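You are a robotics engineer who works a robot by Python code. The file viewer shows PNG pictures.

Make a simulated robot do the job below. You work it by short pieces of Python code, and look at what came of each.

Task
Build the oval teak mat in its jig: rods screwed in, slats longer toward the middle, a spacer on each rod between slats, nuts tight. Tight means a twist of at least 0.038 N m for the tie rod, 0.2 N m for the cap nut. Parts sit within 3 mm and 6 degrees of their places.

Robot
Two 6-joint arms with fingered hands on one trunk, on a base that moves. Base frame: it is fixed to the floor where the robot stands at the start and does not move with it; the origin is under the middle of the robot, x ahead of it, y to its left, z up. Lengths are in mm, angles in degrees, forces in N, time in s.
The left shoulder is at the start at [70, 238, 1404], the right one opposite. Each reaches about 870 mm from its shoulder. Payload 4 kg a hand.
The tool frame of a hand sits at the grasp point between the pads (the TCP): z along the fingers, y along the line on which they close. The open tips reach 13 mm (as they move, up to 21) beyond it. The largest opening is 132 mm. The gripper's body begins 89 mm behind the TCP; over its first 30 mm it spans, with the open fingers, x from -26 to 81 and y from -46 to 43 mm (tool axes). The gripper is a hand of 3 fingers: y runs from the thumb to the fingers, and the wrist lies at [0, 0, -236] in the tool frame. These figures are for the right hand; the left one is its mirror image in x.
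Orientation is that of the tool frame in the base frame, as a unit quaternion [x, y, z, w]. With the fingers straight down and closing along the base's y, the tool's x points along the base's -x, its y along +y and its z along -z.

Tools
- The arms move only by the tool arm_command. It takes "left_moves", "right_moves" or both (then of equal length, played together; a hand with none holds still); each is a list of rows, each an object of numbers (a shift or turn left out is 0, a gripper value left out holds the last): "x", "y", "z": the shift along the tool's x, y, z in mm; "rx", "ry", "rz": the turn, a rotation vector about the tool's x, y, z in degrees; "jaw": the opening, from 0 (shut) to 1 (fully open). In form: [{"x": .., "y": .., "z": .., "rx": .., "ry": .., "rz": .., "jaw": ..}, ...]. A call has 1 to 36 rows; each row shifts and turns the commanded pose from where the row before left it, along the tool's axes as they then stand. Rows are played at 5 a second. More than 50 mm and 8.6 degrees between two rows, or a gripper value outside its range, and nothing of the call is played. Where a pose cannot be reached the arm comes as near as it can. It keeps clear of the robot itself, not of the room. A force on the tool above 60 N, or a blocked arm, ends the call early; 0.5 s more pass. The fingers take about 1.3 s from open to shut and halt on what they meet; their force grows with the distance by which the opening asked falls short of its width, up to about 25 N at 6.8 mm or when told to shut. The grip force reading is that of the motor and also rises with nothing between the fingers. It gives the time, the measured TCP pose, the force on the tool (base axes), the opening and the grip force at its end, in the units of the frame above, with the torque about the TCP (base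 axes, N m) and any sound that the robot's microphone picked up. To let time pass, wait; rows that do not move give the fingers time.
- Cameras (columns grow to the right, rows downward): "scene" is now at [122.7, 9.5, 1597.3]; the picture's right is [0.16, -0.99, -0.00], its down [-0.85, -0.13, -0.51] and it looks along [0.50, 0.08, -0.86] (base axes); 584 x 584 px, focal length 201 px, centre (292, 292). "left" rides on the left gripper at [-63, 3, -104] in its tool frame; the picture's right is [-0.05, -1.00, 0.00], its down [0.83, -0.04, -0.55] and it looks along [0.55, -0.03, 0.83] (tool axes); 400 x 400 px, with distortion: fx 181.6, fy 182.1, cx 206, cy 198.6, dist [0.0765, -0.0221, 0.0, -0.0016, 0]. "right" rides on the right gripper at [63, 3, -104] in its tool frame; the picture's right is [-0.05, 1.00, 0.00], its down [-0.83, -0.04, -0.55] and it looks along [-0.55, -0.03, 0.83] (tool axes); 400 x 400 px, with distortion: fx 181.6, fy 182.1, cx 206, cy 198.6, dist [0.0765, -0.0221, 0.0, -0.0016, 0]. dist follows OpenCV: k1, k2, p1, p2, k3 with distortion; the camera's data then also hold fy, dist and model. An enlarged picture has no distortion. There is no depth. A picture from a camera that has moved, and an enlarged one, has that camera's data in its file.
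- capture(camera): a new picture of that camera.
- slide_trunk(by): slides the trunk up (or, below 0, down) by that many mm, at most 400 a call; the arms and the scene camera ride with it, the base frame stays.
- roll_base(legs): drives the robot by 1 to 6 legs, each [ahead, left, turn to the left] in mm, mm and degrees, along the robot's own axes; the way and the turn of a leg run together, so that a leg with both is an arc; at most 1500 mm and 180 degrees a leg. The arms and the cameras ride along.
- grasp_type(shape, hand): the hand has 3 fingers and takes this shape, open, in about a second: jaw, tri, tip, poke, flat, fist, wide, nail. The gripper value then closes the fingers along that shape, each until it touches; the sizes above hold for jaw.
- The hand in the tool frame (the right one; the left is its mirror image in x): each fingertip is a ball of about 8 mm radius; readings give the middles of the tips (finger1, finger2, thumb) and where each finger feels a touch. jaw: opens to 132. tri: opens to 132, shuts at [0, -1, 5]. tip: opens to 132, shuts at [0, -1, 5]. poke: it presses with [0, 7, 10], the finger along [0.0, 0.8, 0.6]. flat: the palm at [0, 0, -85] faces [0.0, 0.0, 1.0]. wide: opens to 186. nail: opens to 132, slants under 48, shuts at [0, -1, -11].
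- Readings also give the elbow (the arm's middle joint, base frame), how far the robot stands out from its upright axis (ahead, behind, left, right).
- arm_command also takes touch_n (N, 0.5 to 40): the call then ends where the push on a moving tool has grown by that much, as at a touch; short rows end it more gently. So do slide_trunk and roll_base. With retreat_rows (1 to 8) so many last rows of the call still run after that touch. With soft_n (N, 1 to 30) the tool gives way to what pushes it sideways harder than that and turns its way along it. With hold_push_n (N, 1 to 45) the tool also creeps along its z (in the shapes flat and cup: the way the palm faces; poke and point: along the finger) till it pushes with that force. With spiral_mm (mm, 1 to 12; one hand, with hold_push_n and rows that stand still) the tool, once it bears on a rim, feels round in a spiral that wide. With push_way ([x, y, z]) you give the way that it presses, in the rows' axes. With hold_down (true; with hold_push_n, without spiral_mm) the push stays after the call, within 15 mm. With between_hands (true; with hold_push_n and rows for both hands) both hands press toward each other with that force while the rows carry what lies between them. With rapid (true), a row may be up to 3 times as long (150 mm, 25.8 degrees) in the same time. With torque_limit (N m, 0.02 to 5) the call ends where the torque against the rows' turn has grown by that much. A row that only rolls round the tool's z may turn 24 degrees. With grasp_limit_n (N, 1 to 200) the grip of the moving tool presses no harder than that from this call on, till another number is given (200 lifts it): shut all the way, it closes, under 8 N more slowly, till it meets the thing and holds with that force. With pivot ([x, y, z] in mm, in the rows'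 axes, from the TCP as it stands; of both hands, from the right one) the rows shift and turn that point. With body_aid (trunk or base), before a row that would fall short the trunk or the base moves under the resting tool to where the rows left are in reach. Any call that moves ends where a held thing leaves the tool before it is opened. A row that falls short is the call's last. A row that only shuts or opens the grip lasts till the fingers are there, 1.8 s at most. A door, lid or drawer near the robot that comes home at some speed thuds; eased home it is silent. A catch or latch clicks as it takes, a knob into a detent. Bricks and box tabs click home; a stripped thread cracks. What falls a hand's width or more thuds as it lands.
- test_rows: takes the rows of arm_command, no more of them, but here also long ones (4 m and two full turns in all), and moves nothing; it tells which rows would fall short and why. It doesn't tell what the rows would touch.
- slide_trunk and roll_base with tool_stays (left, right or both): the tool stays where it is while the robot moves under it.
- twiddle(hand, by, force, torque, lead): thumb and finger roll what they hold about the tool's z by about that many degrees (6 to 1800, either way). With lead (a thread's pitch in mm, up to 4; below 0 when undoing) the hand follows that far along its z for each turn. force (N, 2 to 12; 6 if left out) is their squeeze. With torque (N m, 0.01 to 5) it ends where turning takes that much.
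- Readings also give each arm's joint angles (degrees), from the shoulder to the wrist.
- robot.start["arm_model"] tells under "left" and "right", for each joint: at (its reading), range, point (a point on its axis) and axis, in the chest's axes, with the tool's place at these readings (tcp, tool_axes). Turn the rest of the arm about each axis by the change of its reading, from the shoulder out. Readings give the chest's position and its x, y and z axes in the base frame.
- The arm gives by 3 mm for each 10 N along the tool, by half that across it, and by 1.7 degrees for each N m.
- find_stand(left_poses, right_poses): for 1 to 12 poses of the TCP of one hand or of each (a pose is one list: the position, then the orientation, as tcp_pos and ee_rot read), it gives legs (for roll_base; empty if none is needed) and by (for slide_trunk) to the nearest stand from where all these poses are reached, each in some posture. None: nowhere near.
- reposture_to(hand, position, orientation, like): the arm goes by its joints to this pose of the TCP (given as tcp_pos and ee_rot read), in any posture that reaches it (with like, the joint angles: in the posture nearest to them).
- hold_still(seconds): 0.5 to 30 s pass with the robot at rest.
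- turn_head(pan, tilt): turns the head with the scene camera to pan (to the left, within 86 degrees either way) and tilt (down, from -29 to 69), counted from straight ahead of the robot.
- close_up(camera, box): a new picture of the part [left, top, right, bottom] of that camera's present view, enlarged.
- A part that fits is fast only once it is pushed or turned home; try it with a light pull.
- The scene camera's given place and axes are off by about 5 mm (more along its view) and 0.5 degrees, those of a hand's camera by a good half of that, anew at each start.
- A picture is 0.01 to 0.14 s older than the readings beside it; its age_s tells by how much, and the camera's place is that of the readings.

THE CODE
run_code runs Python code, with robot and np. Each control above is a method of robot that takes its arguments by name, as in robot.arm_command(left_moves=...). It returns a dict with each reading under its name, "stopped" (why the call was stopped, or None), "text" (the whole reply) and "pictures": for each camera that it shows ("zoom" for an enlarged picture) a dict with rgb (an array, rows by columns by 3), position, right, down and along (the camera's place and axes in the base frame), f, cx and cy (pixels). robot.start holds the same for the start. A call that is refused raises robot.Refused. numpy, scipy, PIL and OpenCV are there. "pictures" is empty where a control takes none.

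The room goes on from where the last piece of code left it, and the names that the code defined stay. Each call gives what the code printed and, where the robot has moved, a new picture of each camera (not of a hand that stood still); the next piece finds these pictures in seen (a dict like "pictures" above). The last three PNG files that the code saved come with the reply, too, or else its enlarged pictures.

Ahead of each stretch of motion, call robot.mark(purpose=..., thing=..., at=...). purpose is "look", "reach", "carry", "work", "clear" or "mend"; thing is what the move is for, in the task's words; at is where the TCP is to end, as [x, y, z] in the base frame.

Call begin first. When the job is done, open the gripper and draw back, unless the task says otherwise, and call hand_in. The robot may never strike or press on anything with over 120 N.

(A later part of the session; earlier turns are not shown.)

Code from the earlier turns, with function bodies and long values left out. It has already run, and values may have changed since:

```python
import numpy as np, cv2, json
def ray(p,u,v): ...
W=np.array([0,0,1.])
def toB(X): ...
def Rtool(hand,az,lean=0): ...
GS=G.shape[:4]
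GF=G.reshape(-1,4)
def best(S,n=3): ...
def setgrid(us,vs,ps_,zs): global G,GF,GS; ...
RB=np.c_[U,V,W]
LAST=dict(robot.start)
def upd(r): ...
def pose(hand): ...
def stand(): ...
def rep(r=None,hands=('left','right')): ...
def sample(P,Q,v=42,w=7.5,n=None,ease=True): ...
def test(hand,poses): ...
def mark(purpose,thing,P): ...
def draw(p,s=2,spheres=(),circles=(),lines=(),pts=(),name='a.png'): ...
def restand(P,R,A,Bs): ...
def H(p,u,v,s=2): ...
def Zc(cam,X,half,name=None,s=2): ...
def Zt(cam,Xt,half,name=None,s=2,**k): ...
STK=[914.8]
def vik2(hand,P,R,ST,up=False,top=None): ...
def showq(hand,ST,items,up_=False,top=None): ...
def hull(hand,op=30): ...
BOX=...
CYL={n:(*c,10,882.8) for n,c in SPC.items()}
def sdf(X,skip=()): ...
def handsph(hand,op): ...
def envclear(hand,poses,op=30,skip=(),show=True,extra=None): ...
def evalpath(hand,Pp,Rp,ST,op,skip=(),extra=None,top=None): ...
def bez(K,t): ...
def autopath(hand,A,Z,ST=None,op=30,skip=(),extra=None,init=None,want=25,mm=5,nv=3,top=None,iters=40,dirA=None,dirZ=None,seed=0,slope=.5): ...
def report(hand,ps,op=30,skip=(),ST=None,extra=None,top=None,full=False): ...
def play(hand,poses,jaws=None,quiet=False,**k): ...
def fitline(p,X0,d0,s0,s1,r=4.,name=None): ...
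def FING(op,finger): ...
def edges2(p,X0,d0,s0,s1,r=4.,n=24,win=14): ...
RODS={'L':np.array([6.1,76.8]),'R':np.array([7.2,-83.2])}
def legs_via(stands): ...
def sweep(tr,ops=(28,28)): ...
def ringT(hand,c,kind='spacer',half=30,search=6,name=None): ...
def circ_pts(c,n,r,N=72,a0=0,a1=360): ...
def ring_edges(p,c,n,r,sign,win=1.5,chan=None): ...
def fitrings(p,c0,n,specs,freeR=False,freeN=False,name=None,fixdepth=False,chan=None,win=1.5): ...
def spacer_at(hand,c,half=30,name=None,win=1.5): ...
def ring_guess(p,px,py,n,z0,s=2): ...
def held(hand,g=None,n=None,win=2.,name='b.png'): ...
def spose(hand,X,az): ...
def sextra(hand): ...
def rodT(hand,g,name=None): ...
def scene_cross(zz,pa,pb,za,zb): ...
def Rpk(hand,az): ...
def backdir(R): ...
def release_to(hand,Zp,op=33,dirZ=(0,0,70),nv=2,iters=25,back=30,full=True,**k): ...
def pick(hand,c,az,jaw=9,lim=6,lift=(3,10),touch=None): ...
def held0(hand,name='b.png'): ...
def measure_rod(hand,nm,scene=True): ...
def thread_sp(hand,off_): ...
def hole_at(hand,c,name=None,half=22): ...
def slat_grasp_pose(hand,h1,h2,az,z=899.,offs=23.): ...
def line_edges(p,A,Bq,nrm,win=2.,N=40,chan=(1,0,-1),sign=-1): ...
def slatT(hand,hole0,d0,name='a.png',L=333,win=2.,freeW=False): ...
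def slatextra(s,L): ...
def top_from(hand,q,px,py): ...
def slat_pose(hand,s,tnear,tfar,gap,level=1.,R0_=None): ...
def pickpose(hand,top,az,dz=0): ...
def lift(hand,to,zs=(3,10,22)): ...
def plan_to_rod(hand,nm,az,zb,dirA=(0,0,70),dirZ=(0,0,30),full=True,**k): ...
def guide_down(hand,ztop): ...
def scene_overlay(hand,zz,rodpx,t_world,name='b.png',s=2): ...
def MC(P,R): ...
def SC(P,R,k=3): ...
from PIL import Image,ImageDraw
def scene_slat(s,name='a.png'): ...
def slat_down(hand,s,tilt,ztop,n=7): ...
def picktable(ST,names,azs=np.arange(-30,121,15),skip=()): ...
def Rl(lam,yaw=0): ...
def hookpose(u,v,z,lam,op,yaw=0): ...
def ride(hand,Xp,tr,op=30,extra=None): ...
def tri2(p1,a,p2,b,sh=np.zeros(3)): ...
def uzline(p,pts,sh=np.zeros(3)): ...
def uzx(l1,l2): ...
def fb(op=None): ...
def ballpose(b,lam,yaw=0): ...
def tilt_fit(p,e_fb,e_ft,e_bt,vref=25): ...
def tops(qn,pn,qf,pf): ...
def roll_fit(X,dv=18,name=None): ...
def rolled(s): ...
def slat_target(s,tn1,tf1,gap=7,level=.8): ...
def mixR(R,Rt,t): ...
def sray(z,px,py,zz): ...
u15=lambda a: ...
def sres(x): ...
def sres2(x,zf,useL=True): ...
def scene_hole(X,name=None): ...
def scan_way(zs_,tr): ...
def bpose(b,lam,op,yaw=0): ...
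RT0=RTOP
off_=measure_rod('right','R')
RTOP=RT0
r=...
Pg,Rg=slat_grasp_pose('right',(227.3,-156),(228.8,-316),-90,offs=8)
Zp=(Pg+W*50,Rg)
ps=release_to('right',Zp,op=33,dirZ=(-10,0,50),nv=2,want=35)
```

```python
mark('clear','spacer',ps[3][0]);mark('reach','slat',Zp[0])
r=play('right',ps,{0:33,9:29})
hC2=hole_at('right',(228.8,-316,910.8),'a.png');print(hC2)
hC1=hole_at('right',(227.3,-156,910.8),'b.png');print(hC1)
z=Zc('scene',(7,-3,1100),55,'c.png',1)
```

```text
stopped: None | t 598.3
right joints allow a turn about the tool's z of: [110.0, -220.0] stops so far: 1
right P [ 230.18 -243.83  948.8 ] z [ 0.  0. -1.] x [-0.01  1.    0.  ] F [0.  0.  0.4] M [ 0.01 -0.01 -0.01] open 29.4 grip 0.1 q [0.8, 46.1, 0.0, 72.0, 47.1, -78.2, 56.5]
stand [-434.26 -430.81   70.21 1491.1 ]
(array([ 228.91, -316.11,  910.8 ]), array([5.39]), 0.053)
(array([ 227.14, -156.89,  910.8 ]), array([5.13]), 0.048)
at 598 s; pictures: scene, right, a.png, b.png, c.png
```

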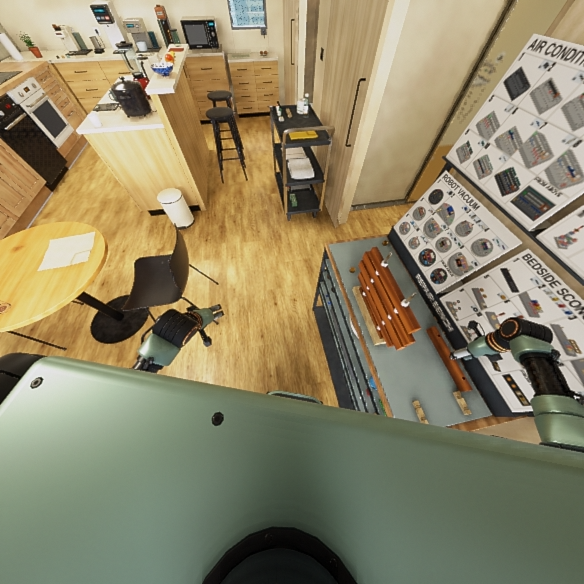

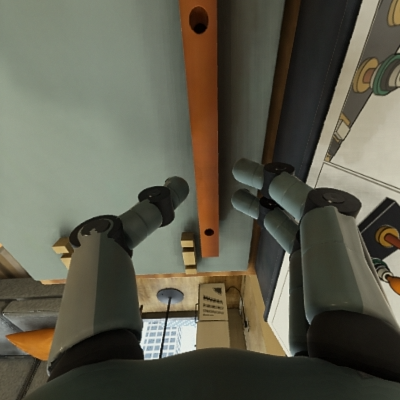

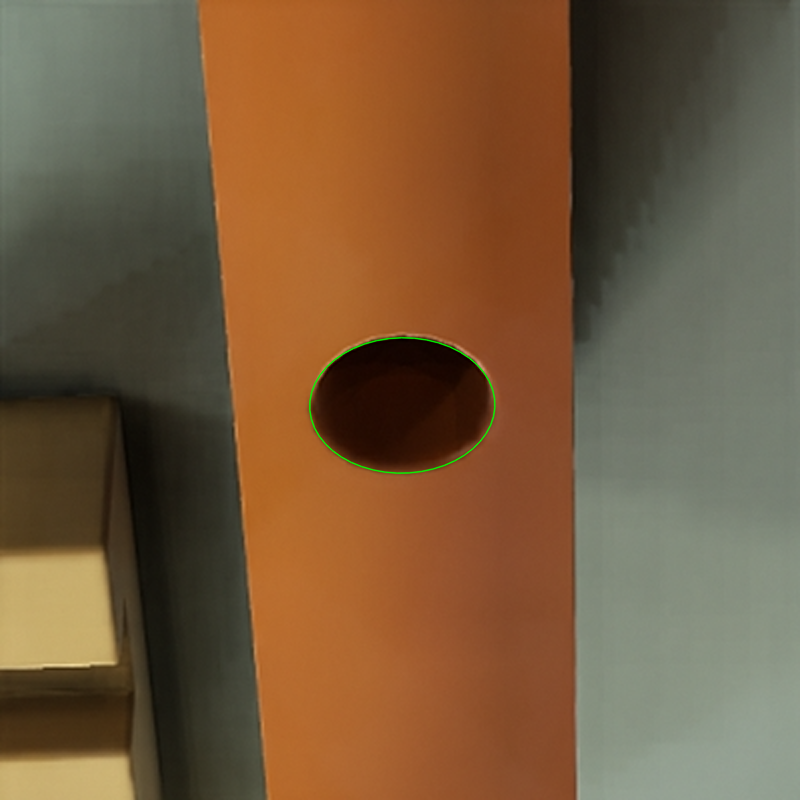

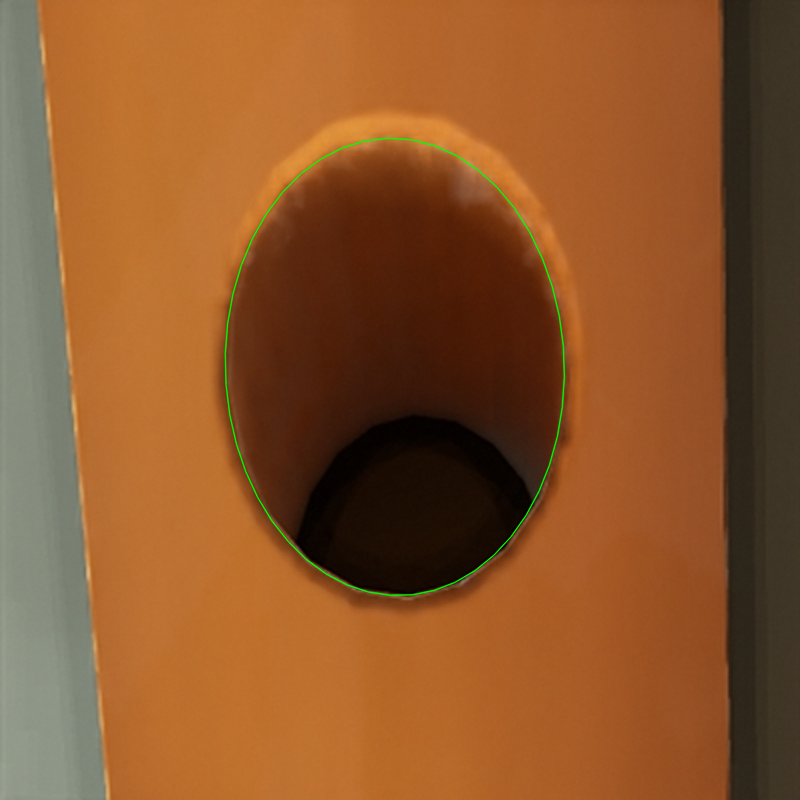

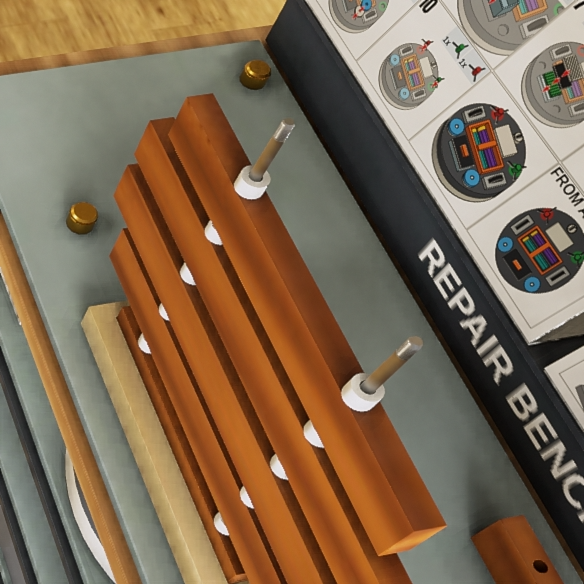

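```python
h1=hC1[0][:2]+np.array([-1,.4]);h2=hC2[0][:2]+np.array([-1,0.])
Pg,Rg=slat_grasp_pose('right',h1,h2,-90,z=901,offs=8);print(Pg)
P,R=pose('right');d=Pg-P
ps=[(P+np.r_[d[:2]*min(1,1.8*t),d[2]*t],Rg) for t in (.22,.55,.82,.96,1)]
mark('reach','slat',Pg);r=play('right',ps);print(r.get('right_touch'))
r=robot.arm_command(right_moves=[{'jaw':0}],grasp_limit_n=22);upd(r);rep(r,('right',));print(r.get('right_touch'))
s0=slatT('right',(-72,1,-9.5),(1,0,0),None,L=240,win=2.5)
if all(t is not None for t in r['right_touch']):
    P,R=pose('right');mark('carry','slat',(185,-170,1234))
    r=play('right',[(P+np.array([-.1*z_,0,z_]),R) for z_ in (3,12,28,50)]);print(r.get('right_touch'))
    s=slatT('right',s0[0],s0[1],'a.png',L=240,win=3.)
    del BOX['C']
    S0=stand();S1=np.array([-503,-402,85,S0[3]])
    Pt,Rt=slat_pose('right',s,np.array([6.9,76.8,RTOP]),np.array([7.9,-83.2,RTOP]),8,level=.8,R0_=Rl(1.5));print(Pt,Rt[:,2])
    Xe=(Pt+np.array([40,2,6]),Rt);Xp=restand(*Xe,S1,S0);print(Xp[0])
    ex=slatextra(s,240)
    ps=sample(*autopath('right',pose('right'),Xp,op=14,extra=ex,dirA=(0,0,70),want=35,nv=2,iters=25))
    report('right',ps,14,extra=ex,full=True);test('right',ps)
    L_,tr=legs_via([S1[:3]]);print(L_);ride('right',Xp,tr,14,ex)
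    showq('right',S1,{'look':(Pt+np.array([26,0,4]),Rt),'top':(Pt,Rt),'low':(Pt-W*62,Rt)})
```

```text
[ 227.11 -244.3   901.  ]
stopped: None | t 599.5
right joints allow a turn about the tool's z of: [120.0, -220.0] stops so far: 1
right P [ 225.19 -244.21  901.4 ] z [-0.  0. -1.] x [-0.01  1.    0.  ] F [-0.8   0.43 -0.2 ] M [-0.   -0.01  0.02] open 29.4 grip 0.0 q [4.5, 40.4, 0.0, 62.2, 42.6, -73.4, 51.2]
stand [-434.26 -430.81   70.21 1491.1 ]
None
stopped: None | t 601.6
right joints allow a turn about the tool's z of: [120.0, -220.0] stops so far: 1
right P [ 224.74 -242.63  902.8 ] z [-0. -0. -1.] x [-0.01  1.   -0.  ] F [-0.89 -0.61  0.2 ] M [-0.   -0.01 -0.01] open 16.3 grip 21.7 q [4.5, 40.4, 0.0, 62.4, 42.5, -73.7, 51.3]
stand [-434.26 -430.81   70.21 1491.1 ]
[[12.7, 11.0, 5.6], [-11.6, 10.8, 5.6], [1.1, -8.4, 2.9]]
slat hole [-73.16   1.83  -9.35] dir [1.   0.   0.01] half width 10.00 rms 0.044 n 320
stopped: None | t 602.9
right joints allow a turn about the tool's z of: [110.0, -230.0] stops so far: 1
right P [ 220.77 -243.42  953.7 ] z [-0.  0. -1.] x [-0.01  1.    0.  ] F [ 0.65 -0.26 -1.2 ] M [ 0.02 -0.01  0.04] open 16.3 grip 21.8 q [-0.8, 46.8, 0.0, 74.7, 48.2, -78.8, 58.3]
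stand [-434.26 -430.81   70.21 1490.8 ]
[[12.0, 11.1, 4.8], [-10.8, 11.1, 4.6], [-0.1, -9.7, 2.5]]
slat hole [-73.17   1.89  -9.4 ] dir [1.   0.   0.01] half width 10.00 rms 0.048 n 309
[   4.66   -9.89 1227.68] [ 0.03  0.01 -1.  ]
[ 195.86 -189.56 1233.68]
[[ 220 -242  973    0   48   77   48  -81   61   16  100   39]
 [ 218 -236 1010   -1   52   83   50  -85   68   14  100   55]
 [ 215 -226 1046    0   55   88   52  -89   73   13  100   70]
 [ 211 -216 1082    2   57   91   55  -93   77   11  100   85]
 [ 208 -207 1119    5   60   93   58  -97   81   10  100  100]
 [ 205 -200 1156    8   62   95   62 -101   85    9  100  113]
 [ 202 -195 1193   12   64   97   65 -105   89    8  100  125]
 [ 198 -192 1221   15   65   99   66 -108   92    7  100  135]
 [ 196 -190 1234   17   65  100   66 -110   93    5  100  140]]
9 rows; margin 4.8 (row 8), arm 100, hand 39 (row 0), jump 6 end q [  17.   65.    0.  100.   66. -110.   93.]
every row is in reach
right fingertips at the last pose, as now bent (base frame): [[718.0, -109.0, 1227.0], [721.0, -133.0, 1227.0], [689.0, -125.0, 1228.0]]
[[13.422273008346288, 73.52704124923754, 14.78906502191157]]
[[ 180 -165 1234    5  113  157]
 [ 163 -141 1234    5  127  135]
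 [ 145 -117 1234    5  141  117]
 [ 126  -94 1234    5  156   99]
 [ 107  -71 1234    5  171   82]
 [  87  -50 1234    5  186   68]
 [  66  -28 1234    5  202   50]
 [  45   -8 1234    5  201   31]]
look       [  16   64  102   67 -110   96] m5 (other 5) c199
top        [  16   61  106   65 -113   99] m2 (other 2) c187
low        [   9   57  104   58 -106   97] m9 (other 9) c149
at 603 s; pictures: scene, right, a.png
```

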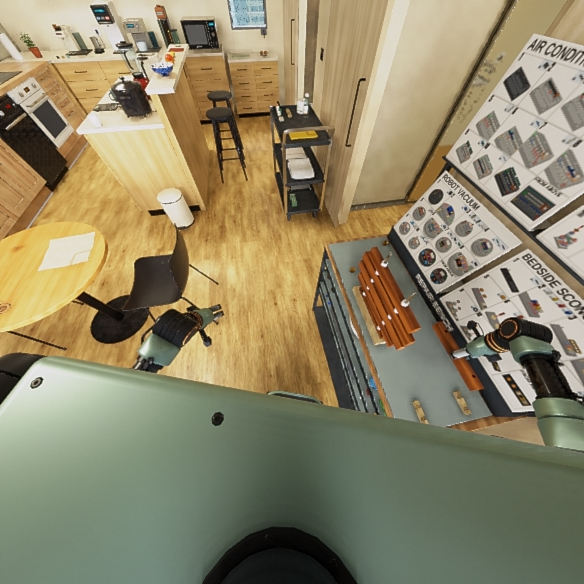

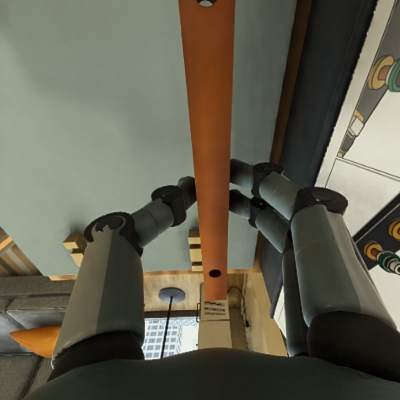

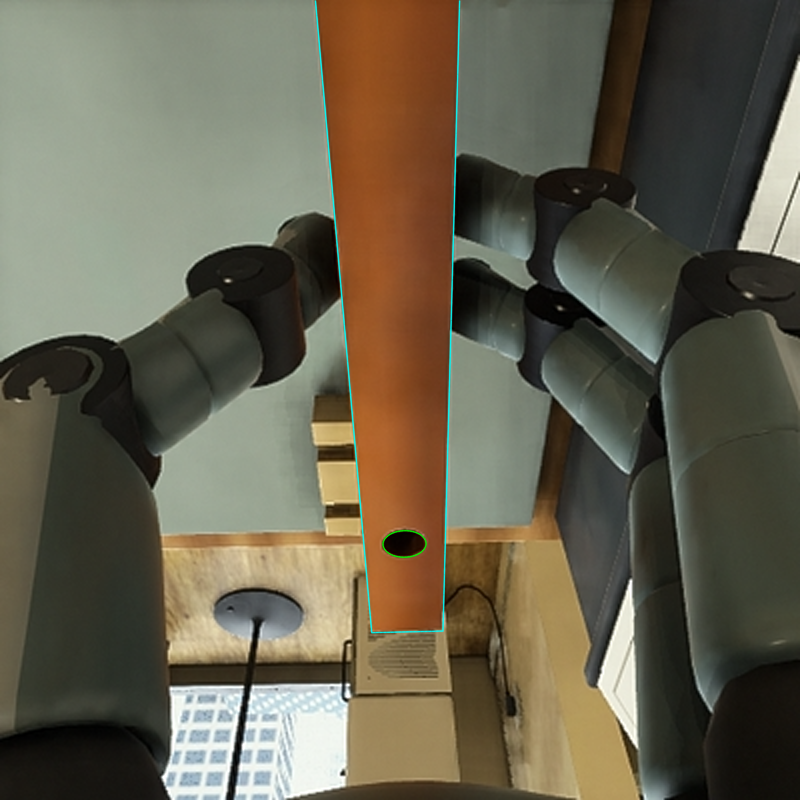

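```python
for ST in [(-503,-396,85.5),(-503,-402,86),(-500,-392,85),(-503,-392,85.5),(-500,-398,86)]:
    print(ST);showq('right',(*ST,1491),{'far':Xe,'look':(Pt+np.array([26,0,4]),Rt),'top':(Pt,Rt)})
```

```text
(-503, -396, 85.5)
far        [  12   71  101   72 -105   96] m5 (other 5) c216
look       [  11   71  104   72 -105   98] m5 (other 5) c215
top        [  12   67  108   70 -108  102] m6 (other 6) c202
(-503, -402, 86)
far        [  12   70  100   71 -105   95] m5 (other 5) c215
look       [  11   70  103   72 -105   98] m5 (other 5) c213
top        [  12   67  107   69 -108  101] m7 (other 7) c201
(-500, -392, 85)
far        [  12   70  102   71 -106   96] m5 (other 5) c214
look       [  11   70  105   72 -106   99] m5 (other 5) c212
top        [  12   66  109   69 -109  102] m6 (other 6) c198
(-503, -392, 85.5)
far        [   9   74  102   74 -102   96] m3 (other 3) c220
look       [   9   74  105   75 -102   99] m3 (other 3) c220
top        [  10   70  109   72 -105  103] m5 (other 5) c208
(-500, -398, 86)
far        [  10   73  102   74 -103   97] m4 (other 4) c219
look       [   9   73  104   74 -103   99] m4 (other 4) c219
top        [  10   69  108   71 -106  103] m6 (other 6) c205
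at 603 s; pictures: none, as the robot has not moved
```

```python
S1=np.array([-503,-400,85.7,S0[3]]);Xp=restand(*Xe,S1,S0)
ps=sample(*autopath('right',pose('right'),Xp,op=14,extra=ex,dirA=(0,0,70),want=35,nv=2,iters=20));report('right',ps,14,extra=ex)
L_,tr=legs_via([S1[:3]])
mark('carry','slat',Pt);r=play('right',ps);print(r.get('right_touch'))
s=slatT('right',s[0],s[1],None,L=240,win=2.5)
P,R=pose('right');hole,d,n=s;zb=min((P+R@(hole+d*k-n*40))[2] for k in (-40,200));print('lowest',zb)
if zb>1192 and not r['stopped']:
    r=robot.roll_base(legs=L_);upd(r);rep(r,('right',))
    P,R=pose('right');Pl=Pt+np.array([27,0,4]);r=play('right',[(P+(Pl-P)*.55,mixR(R,Rt,.55)),(Pl,Rt)])
    s=slatT('right',s[0],s[1],None,L=240,win=2.5)
    P,R=pose('right');tn=np.array([6.9,76.8,RTOP]);tf=np.array([7.9,-83.2,RTOP])
    qn=Zt('right',R.T@(tn-P),20);qf=Zt('right',R.T@(tf-P),20)
    draw(qn,2,circles=[(R.T@(tn-P),R.T@W,2.8)],name='b.png');draw(qf,2,circles=[(R.T@(tf-P),R.T@W,2.8)],name='c.png')
    zs=[Zc('scene',(*RODS[k],1186),12) for k in 'LR']
    Image.fromarray(np.hstack([z_['rgb'] for z_ in zs])).save('a.png')
```

```text
9 rows; margin 5.2 (row 8), arm 100, hand 39 (row 0), jump 7 end q [  13.   70.    0.  101.   71. -106.   95.]
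stopped: None | t 605.2
right joints allow a turn about the tool's z of: [70.0, -260.0] stops so far: 1
right P [ 198.77 -197.54 1232.9 ] z [ 0.02 -0.   -1.  ] x [0.26 0.96 0.  ] F [-0.3   0.33 -0.7 ] M [ 0.01 -0.02 -0.03] open 16.3 grip 22.3 q [11.3, 71.6, 0.0, 101.6, 72.7, -104.7, 96.5]
stand [-434.26 -430.81   70.21 1490.2 ]
[[12.0, 11.7, 5.2], [-12.3, 11.1, 4.6], [0.0, -8.7, 3.1]]
slat hole [-73.21   2.05  -9.32] dir [ 1.   -0.    0.01] half width 10.00 rms 0.048 n 239
lowest 1200.413357078023
stopped: None | t 607.2
stops so far: 1
right P [  44.66   -8.4  1235.3 ] z [ 0.03  0.01 -1.  ] x [-0.    1.    0.01] F [-0.13  1.02 -1.  ] M [-0.06  0.04 -0.03] open 16.3 grip 21.9 q [10.7, 72.4, 0.0, 101.8, 73.3, -103.9, 96.7]
stand [-500.49 -397.91   85.71 1491.1 ]
stopped: None | t 608.7
right joints allow a turn about the tool's z of: [70.0, -270.0] stops so far: 1
right P [  31.93  -12.27 1229.1 ] z [ 0.02  0.   -1.  ] x [-0.01  1.    0.  ] F [-0.24 -0.33 -0.4 ] M [-0.01  0.    0.  ] open 16.3 grip 22.3 q [10.2, 71.5, 0.0, 104.2, 73.0, -104.3, 98.6]
stand [-500.39 -397.94   85.71 1490.6 ]
slat hole [-73.05   2.08  -9.52] dir [ 1.   -0.    0.01] half width 10.00 rms 0.059 n 234
at 609 s; pictures: scene, right, left, b.png, c.png, a.png
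```

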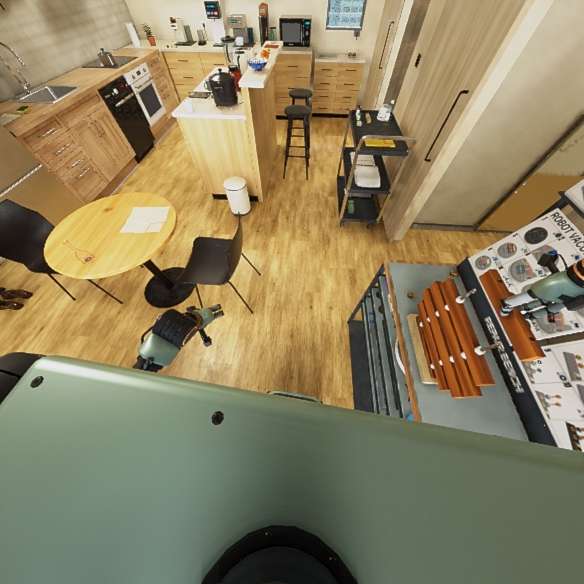

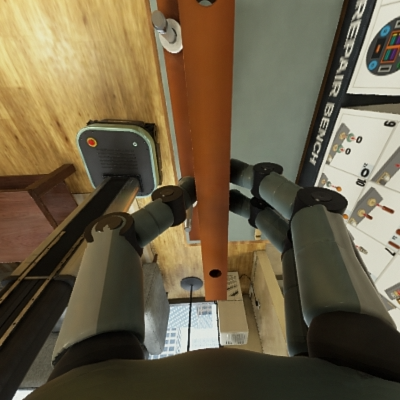

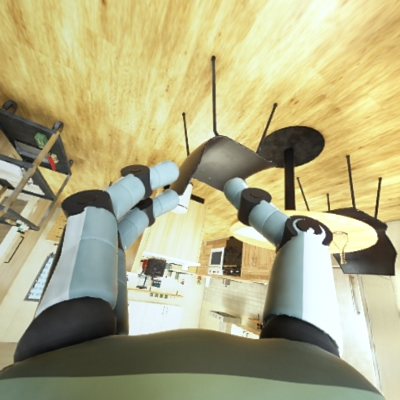

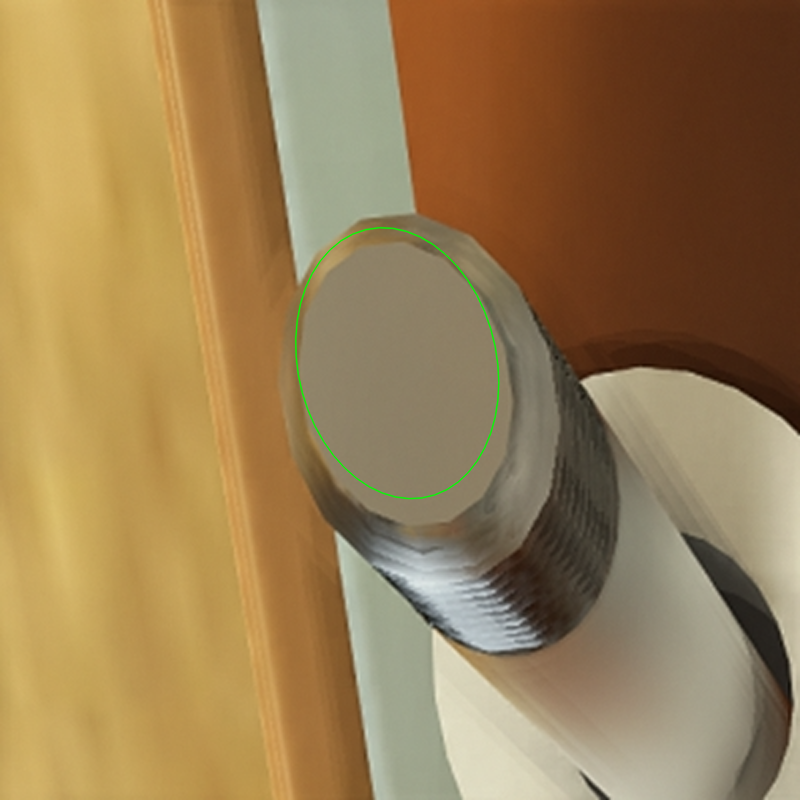

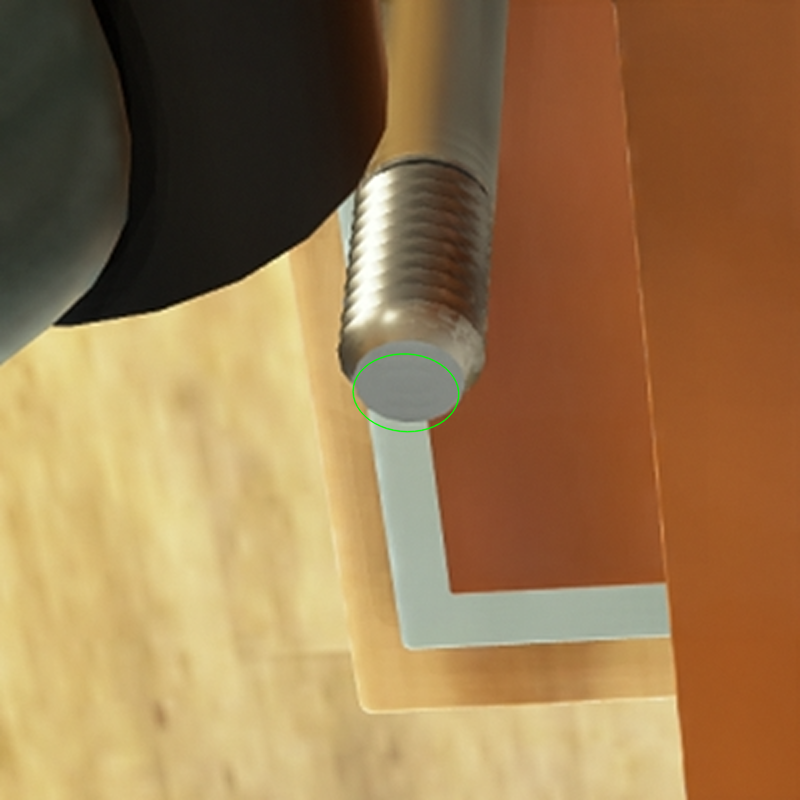

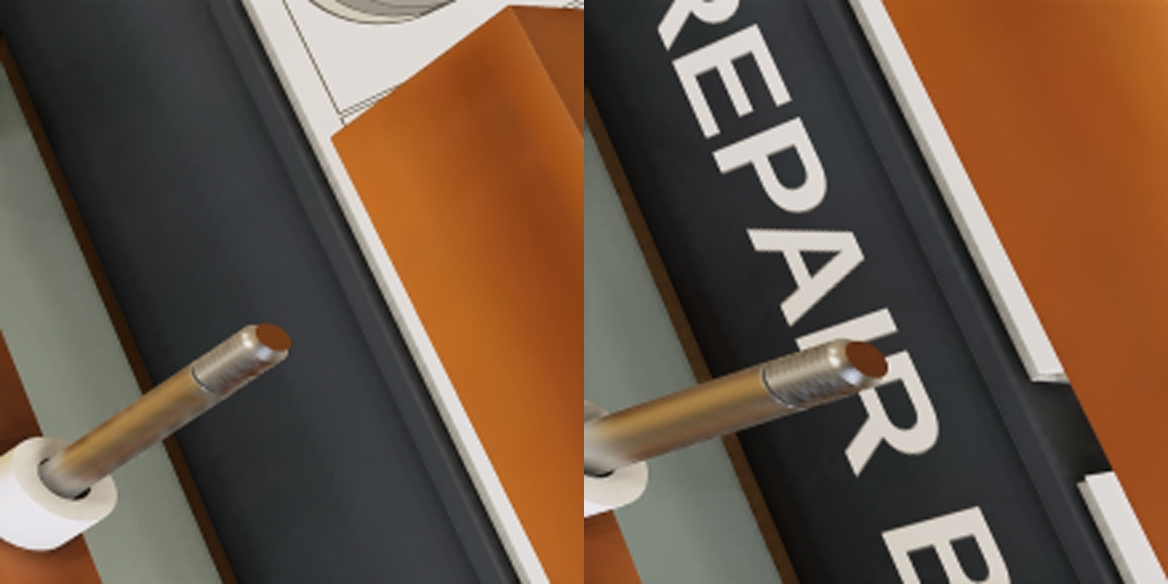

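```python
tn1,tf1=tops(qn,(406,382),qf,(409,381));print(tn1,tf1)
rs=[sray(zs[0],273,337,RTOP),sray(zs[1],865-584,358,RTOP)];print(rs)
Pt,Rt=slat_target(s,tn1,tf1,gap=6.5,level=1.)
P,R=pose('right');ps=[(P+(Pt-P)*np.array([.6,.6,.3]),mixR(R,Rt,.6)),(Pt,Rt)]
mark('carry','slat',Pt);r=play('right',ps)
P,R=pose('right');hole,d,n=rolled(s)
for k,r_ in zip((160,0),rs):
    X=Pt+Rt@(hole+d*k);X[2]+=RTOP-tn1[2];c,rr,z_=scene_hole(X);print(X,P+R@(hole+d*k),c,rr,'hole - rod',(c-r_).round(2))
z=Zc('scene',Pt+Rt@(hole+d*190-n*18),13,'a.png',2)
```

```text
dist 158.82 z by scale 1187.13
[   6.92   76.62 1187.13] [   8.    -83.37 1187.13]
[array([   3.18,   78.78, 1188.2 ]), array([   3.72,  -80.96, 1188.2 ])]
[   8.    -83.37 1193.63] [   8.01  -83.37 1233.63]
[   6.92   76.62 1193.63] [   6.92   76.62 1233.63]
[   5.76  -10.23 1224.93] [ 0.03  0.01 -1.  ] (array([  10.81,   67.51,    0.  ,  108.14,   69.76, -106.9 ,  102.28]), np.float64(6.2454377801036784))
stopped: None | t 609.6
right joints allow a turn about the tool's z of: [70.0, -270.0] stops so far: 1
right P [   5.9   -8.7 1227.3] z [ 0.04  0.01 -1.  ] x [-0.01  1.    0.01] F [ 0.3  -0.33 -1.3 ] M [0.01 0.02 0.02] open 16.3 grip 21.7 q [10.9, 67.9, 0.0, 108.5, 70.1, -106.7, 102.4]
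stand [-500.39 -397.94   85.71 1490.6 ]
[   6.92   76.62 1234.7 ] [   7.08   78.13 1236.24] [   6.4    82.47 1234.7 ] [5.24] hole - rod [ 3.22  3.69 46.5 ]
[   8.01  -83.37 1234.7 ] [   8.07  -81.87 1235.82] [   6.26  -78.52 1234.7 ] [5.22] hole - rod [ 2.54  2.44 46.5 ]
at 610 s; pictures: scene, right, a.png
```

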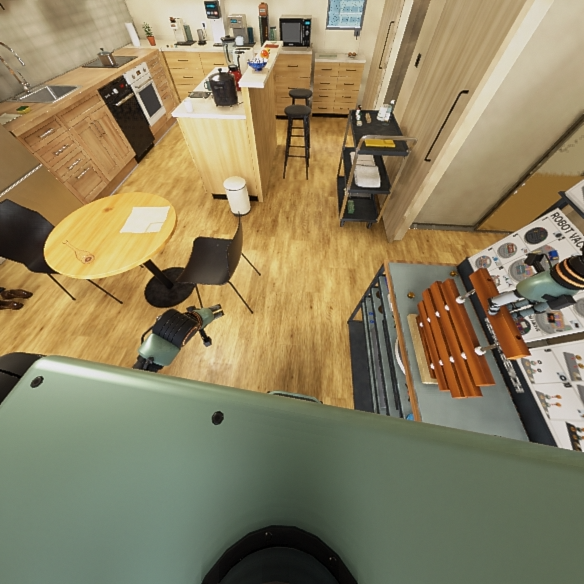

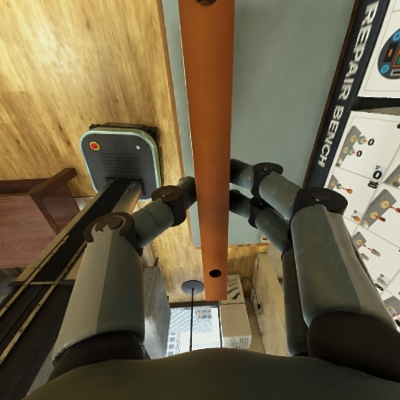

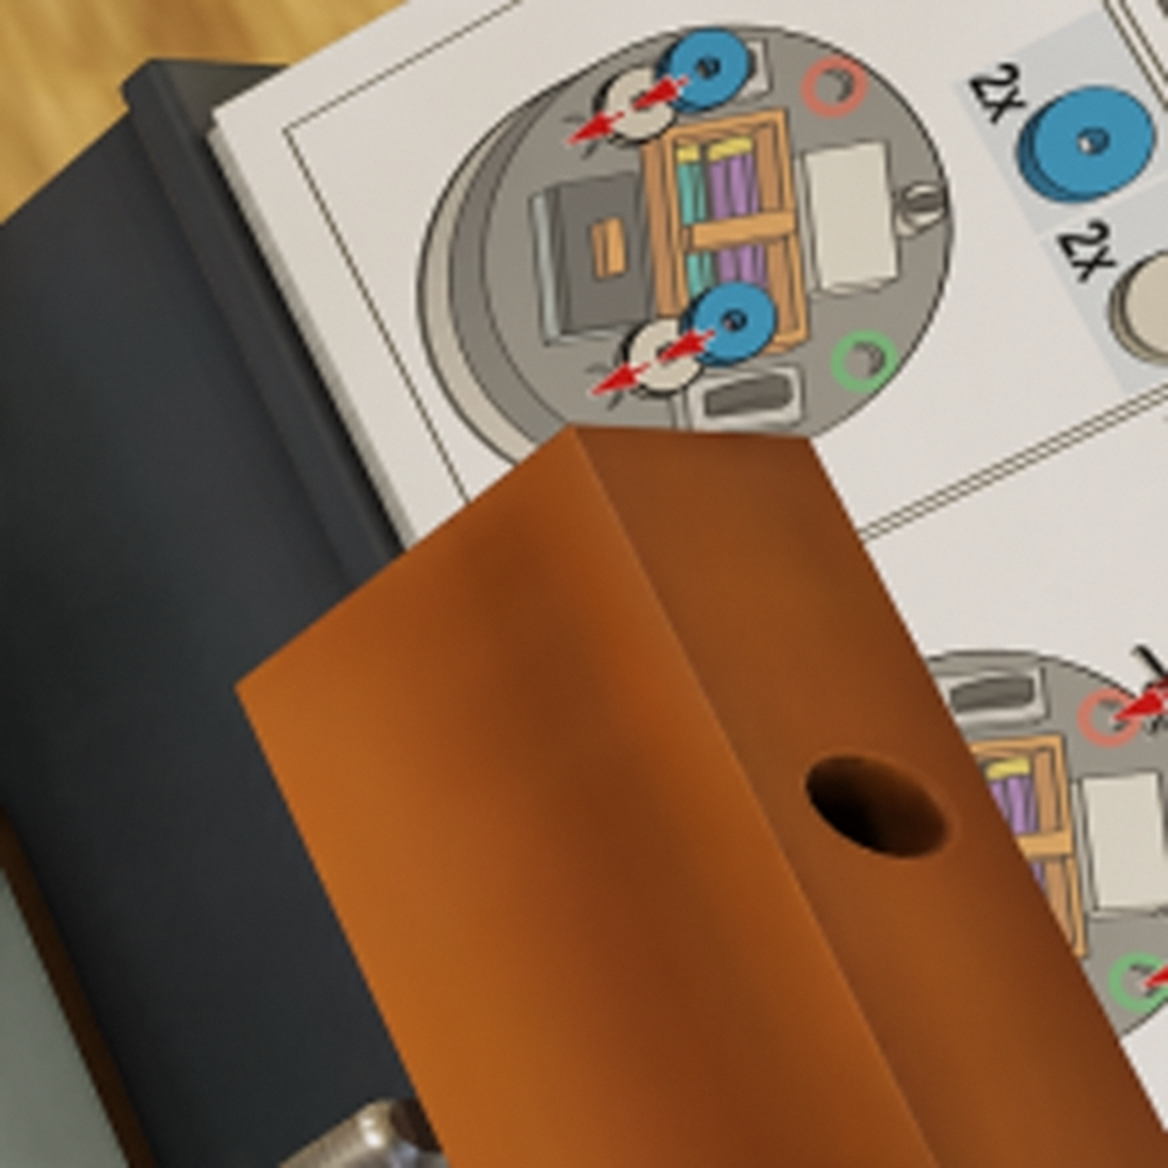

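```python
Xe_=P+R@(hole+d*200);dW=R@d;cs=[]
for px in ((235,688),(572,424),(809,438)):
    o,dd=ray(*H(z,*px));o=toB(o);dd=RB.T@dd;cs.append(o+dd*((Xe_+np.array([0,3.3,0])-o)@dW)/(dd@dW))
cs=np.array(cs);print(Xe_,cs,cs[1]-cs[0],cs[2]-cs[1],R@n)
```

```text
[   6.83  118.13 1236.35] [[  -3.91  121.47 1195.91]
 [  -4.68  121.36 1235.9 ]
 [  15.33  121.48 1236.03]] [-0.77 -0.11 39.99] [20.02  0.12  0.13] [-0. -0.  1.]
at 610 s; pictures: none, as the robot has not moved
```

```python
P,R=pose('right');mark('work','slat',P-W*63);dd=np.array([-.9,-1.3,0])
r=play('right',[(P+dd-W*z_,R) for z_ in (3,6,9,12,16,21,28,36,45,53)],touch_n=2.2);print(r.get('right_touch'))
if not r['stopped']:
    P,R=pose('right');r=play('right',[(P-W*z_,R) for z_ in (4,7,10,13,16)],touch_n=3.5);print(r.get('right_touch'))
s=slatT('right',s[0],s[1],'b.png',L=240,win=2.5)
P,R=pose('right');hole,d,n=s
for k in (0,160): print(P+R@(hole+d*k-n*40),P+R@(hole+d*k))
z=Zc('scene',(7,-3,1100),66,'a.png',2)
```

```text
stopped: None | t 612.5
right joints allow a turn about the tool's z of: [70.0, -270.0] stops so far: 1
right P [   4.68  -10.69 1172.3 ] z [ 0.03  0.01 -1.  ] x [-0.01  1.    0.01] F [-0.17  0.39 -1.6 ] M [ 0.01 -0.01 -0.02] open 16.3 grip 21.9 q [4.9, 64.1, 0.0, 107.3, 64.3, -101.7, 100.6]
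stand [-500.39 -397.94   85.71 1490.6 ]
[[12.1, 11.4, 4.8], [-11.2, 11.0, 4.9], [-0.1, -9.7, 4.1]]
stopped: stopped in row 4 (right hand): the force on the tool changed by as much as was asked; the commanded pose now lies on the row's line, as far along as the tool got | t 613.9
right joints allow a turn about the tool's z of: [70.0, -270.0] stops so far: 1 stopped in row 4 (right hand): the force on the tool changed by as much as was asked; the commanded pose now lies on the row's line, as far along as the tool got
right P [   4.42  -10.26 1164.4 ] z [ 0.03  0.01 -1.  ] x [-0.01  1.    0.01] F [ 0.13  0.59 -1.6 ] M [-0.01 -0.02  0.01] open 16.3 grip 22.0 q [4.9, 62.6, 0.0, 106.9, 62.8, -101.8, 100.0]
stand [-500.39 -397.94   85.71 1490.5 ]
[[11.9, 11.2, 5.2], [-12.4, 10.8, 5.0], [0.1, -9.0, 2.5]]
slat hole [-73.26   2.    -9.91] dir [ 1.   -0.    0.02] half width 10.00 rms 0.051 n 263
[   7.86  -83.65 1133.28] [   6.53  -83.66 1173.26]
[   6.94   76.35 1133.27] [   5.61   76.34 1173.25]
at 614 s; pictures: scene, right, b.png, a.png
```

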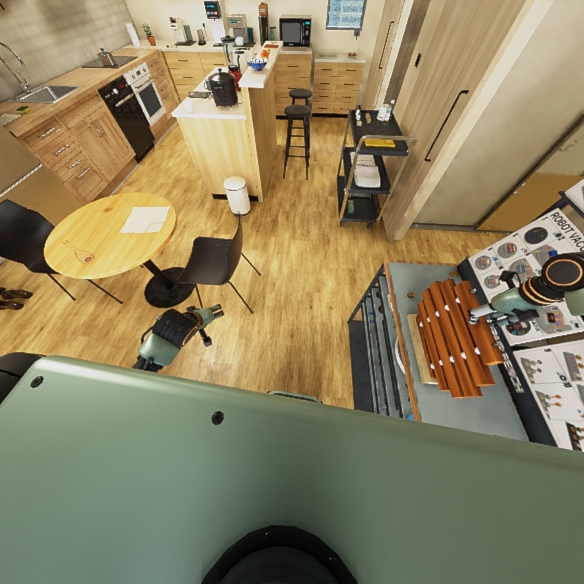

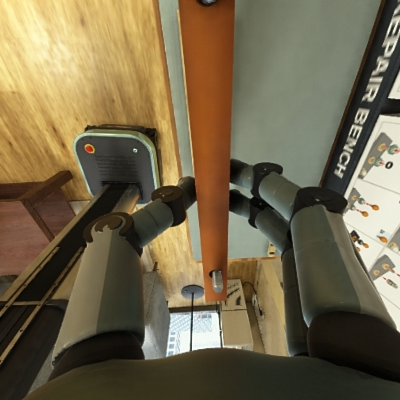

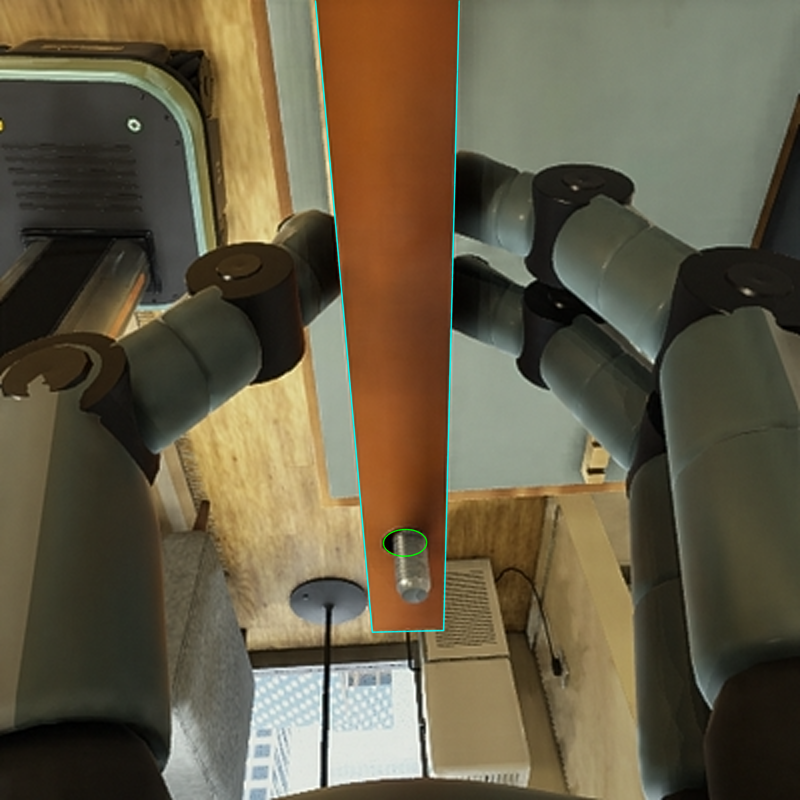

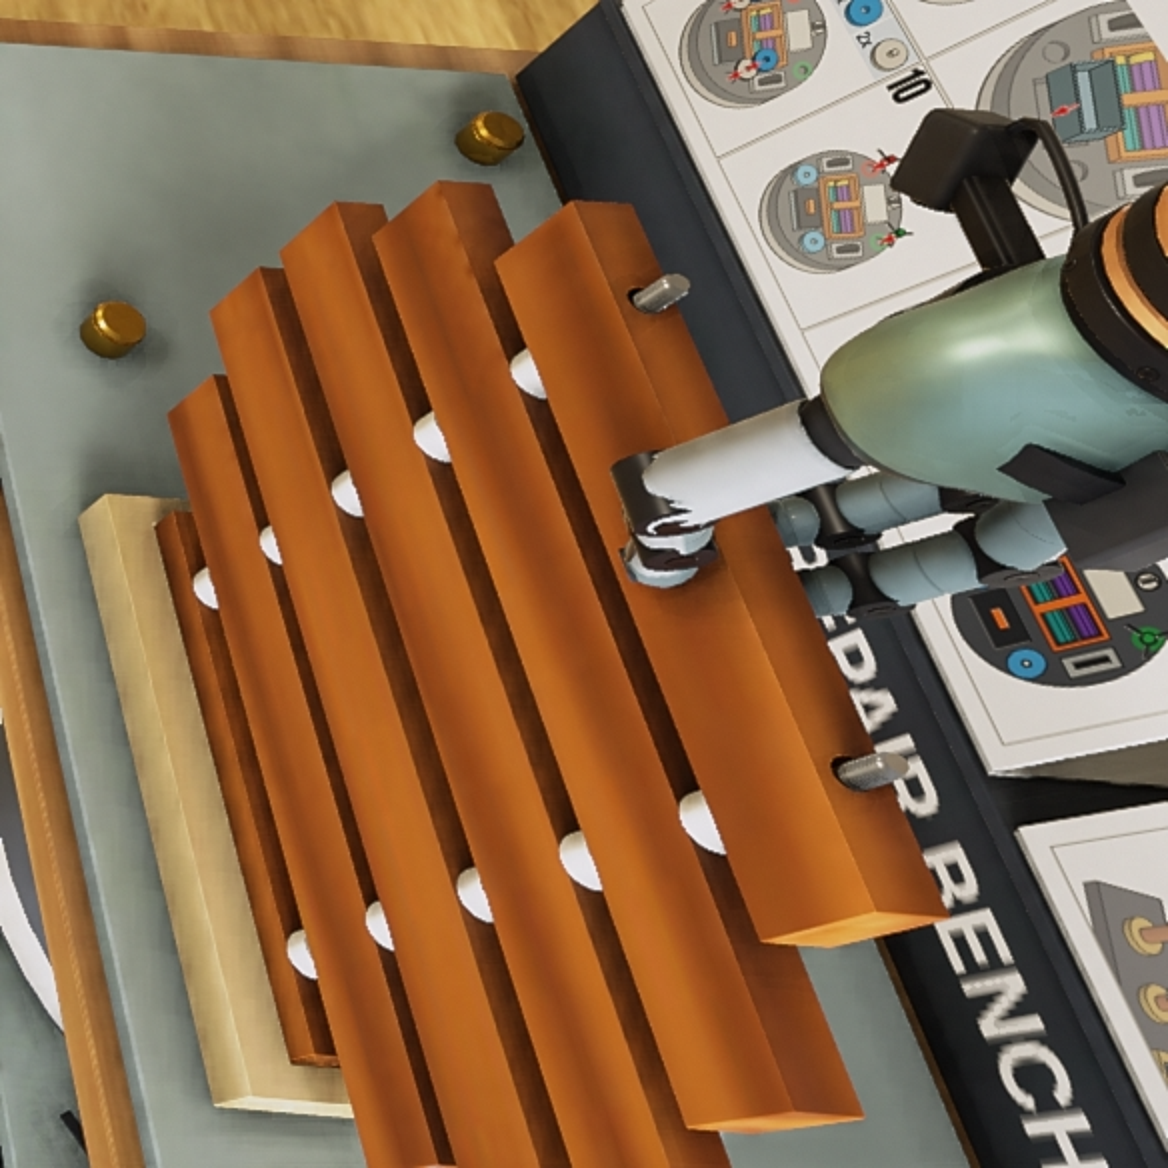

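```python
BOX['C1']=(6.5,-3,0.4,120,10,1133,1173.3);STK[0]=1173.3
CYL.pop('spL',None);CYL.pop('spR',None)
zn=[Zc('scene',(*CYL[k][:2],882),8) for k in ('n2','n1')]
Image.fromarray(np.hstack([z_['rgb'] for z_ in zn])).save('a.png')
print(LAST['left_joint angles'],pose('left'))
```

```text
[-32.9, 27.5, 0.0, 134.1, 3.1, -71.6, -35.6] (array([-806.57,   -6.69, 1048.5 ]), array([[-0.45,  0.89, -0.13],
       [ 0.73,  0.44,  0.52],
       [ 0.52,  0.14, -0.85]]))
at 614 s; pictures: a.png
```

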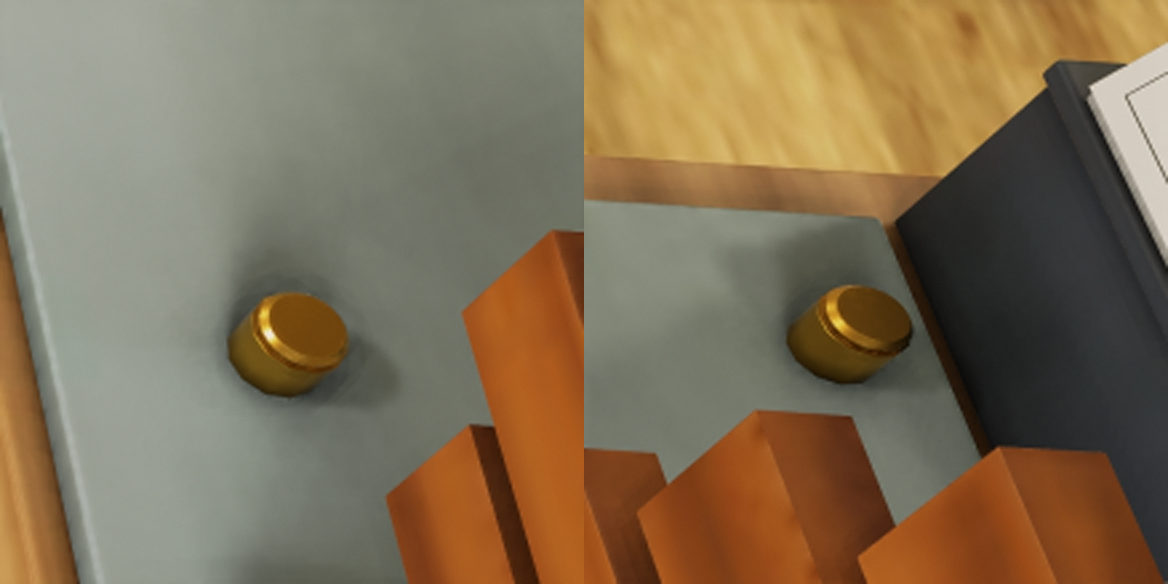

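```python
setgrid(np.arange(-640,-300,20),np.arange(-560,200,20),np.arange(50,116,5),[1250,1330,1410,1490])
RODS['L']=(6.9,76.7);RODS['R']=(7.9,-83.3)
def vert(hand,X,az=0): return np.array(X,float),Rtool(hand,az)
def MCv(hand,X,azs=(0,),up_=False):
    best_=None
    for az in azs:
        q,m,cl=vik2(hand,*vert(hand,X,az),GF,up_,None);m=m.max(0).reshape(GS);cl=cl.reshape(GS)
        best_=m if best_ is None else np.maximum(best_,m)
    return best_,cl
import time;t0=time.time()
FN={}
for n_,X in dict(Rlo=(*RODS['R'],1188),Rhi=(*RODS['R'],1222),Llo=(*RODS['L'],1188),Lhi=(*RODS['L'],1222),n2=(8,242,886),n2u=(8,242,1100),n1=(251.5,381,886),n1u=(251.5,381,960)).items():
    m,cl=MCv('right',X,(0,-90));FN[n_]=np.minimum(m,cl/4)
print(time.time()-t0)
mn=lambda *k:np.min([FN[a] for a in k],0)
for k in [('Rlo','Rhi'),('Llo','Lhi'),('Rlo','Rhi','Llo','Lhi'),('n2','n2u'),('n1','n1u'),('n2','n2u','n1','n1u')]:
    print(k,best(mn(*k),3))
for k in [('n2','n2u'),('n1','n1u')]:
    for k2 in [('Llo','Lhi'),('Rlo','Rhi')]:
        S=np.minimum(mn(*k).max(3),mn(*k2).max(3));print(k,k2,best(S,3))
```

```text
2.0907113552093506
('Rlo', 'Rhi') [([-360, 20, 100, 1250], 11.6), ([-360, 60, 95, 1250], 10.9), ([-380, -40, 110, 1250], 10.6)]
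('Llo', 'Lhi') [([-360, 180, 100, 1250], 11.5), ([-380, 120, 110, 1250], 10.6), ([-580, -540, 105, 1490], 10.3)]
('Rlo', 'Rhi', 'Llo', 'Lhi') [([-640, -420, 80, 1490], 7.1), ([-580, -480, 85, 1490], 6.1), ([-540, -520, 90, 1490], 5.8)]
('n2', 'n2u') [([-640, 180, 50, 1490], -1.5), ([-640, 160, 50, 1490], -1.5), ([-640, 140, 50, 1490], -1.6)]
('n1', 'n1u') [([-340, 0, 90, 1490], 14.0), ([-320, 0, 90, 1490], 13.8), ([-320, -20, 90, 1490], 13.8)]
('n2', 'n2u', 'n1', 'n1u') [([-400, 160, 55, 1490], -4.9), ([-380, 180, 55, 1490], -5.0), ([-420, 180, 55, 1490], -5.0)]
('n2', 'n2u') ('Llo', 'Lhi') [([-640, 40, 50], -1.7), ([-640, 80, 50], -1.8), ([-640, 60, 50], -1.8)]
('n2', 'n2u') ('Rlo', 'Rhi') [([-640, -80, 50], -3.3), ([-640, -120, 50], -3.6), ([-640, -100, 50], -3.6)]
('n1', 'n1u') ('Llo', 'Lhi') [([-320, -200, 85], -5.9), ([-380, -20, 60], -7.3), ([-360, -80, 70], -7.9)]
('n1', 'n1u') ('Rlo', 'Rhi') [([-320, 100, 85], 8.7), ([-320, 120, 85], 8.4), ([-340, 120, 85], 7.7)]
at 614 s; pictures: none, as the robot has not moved
```

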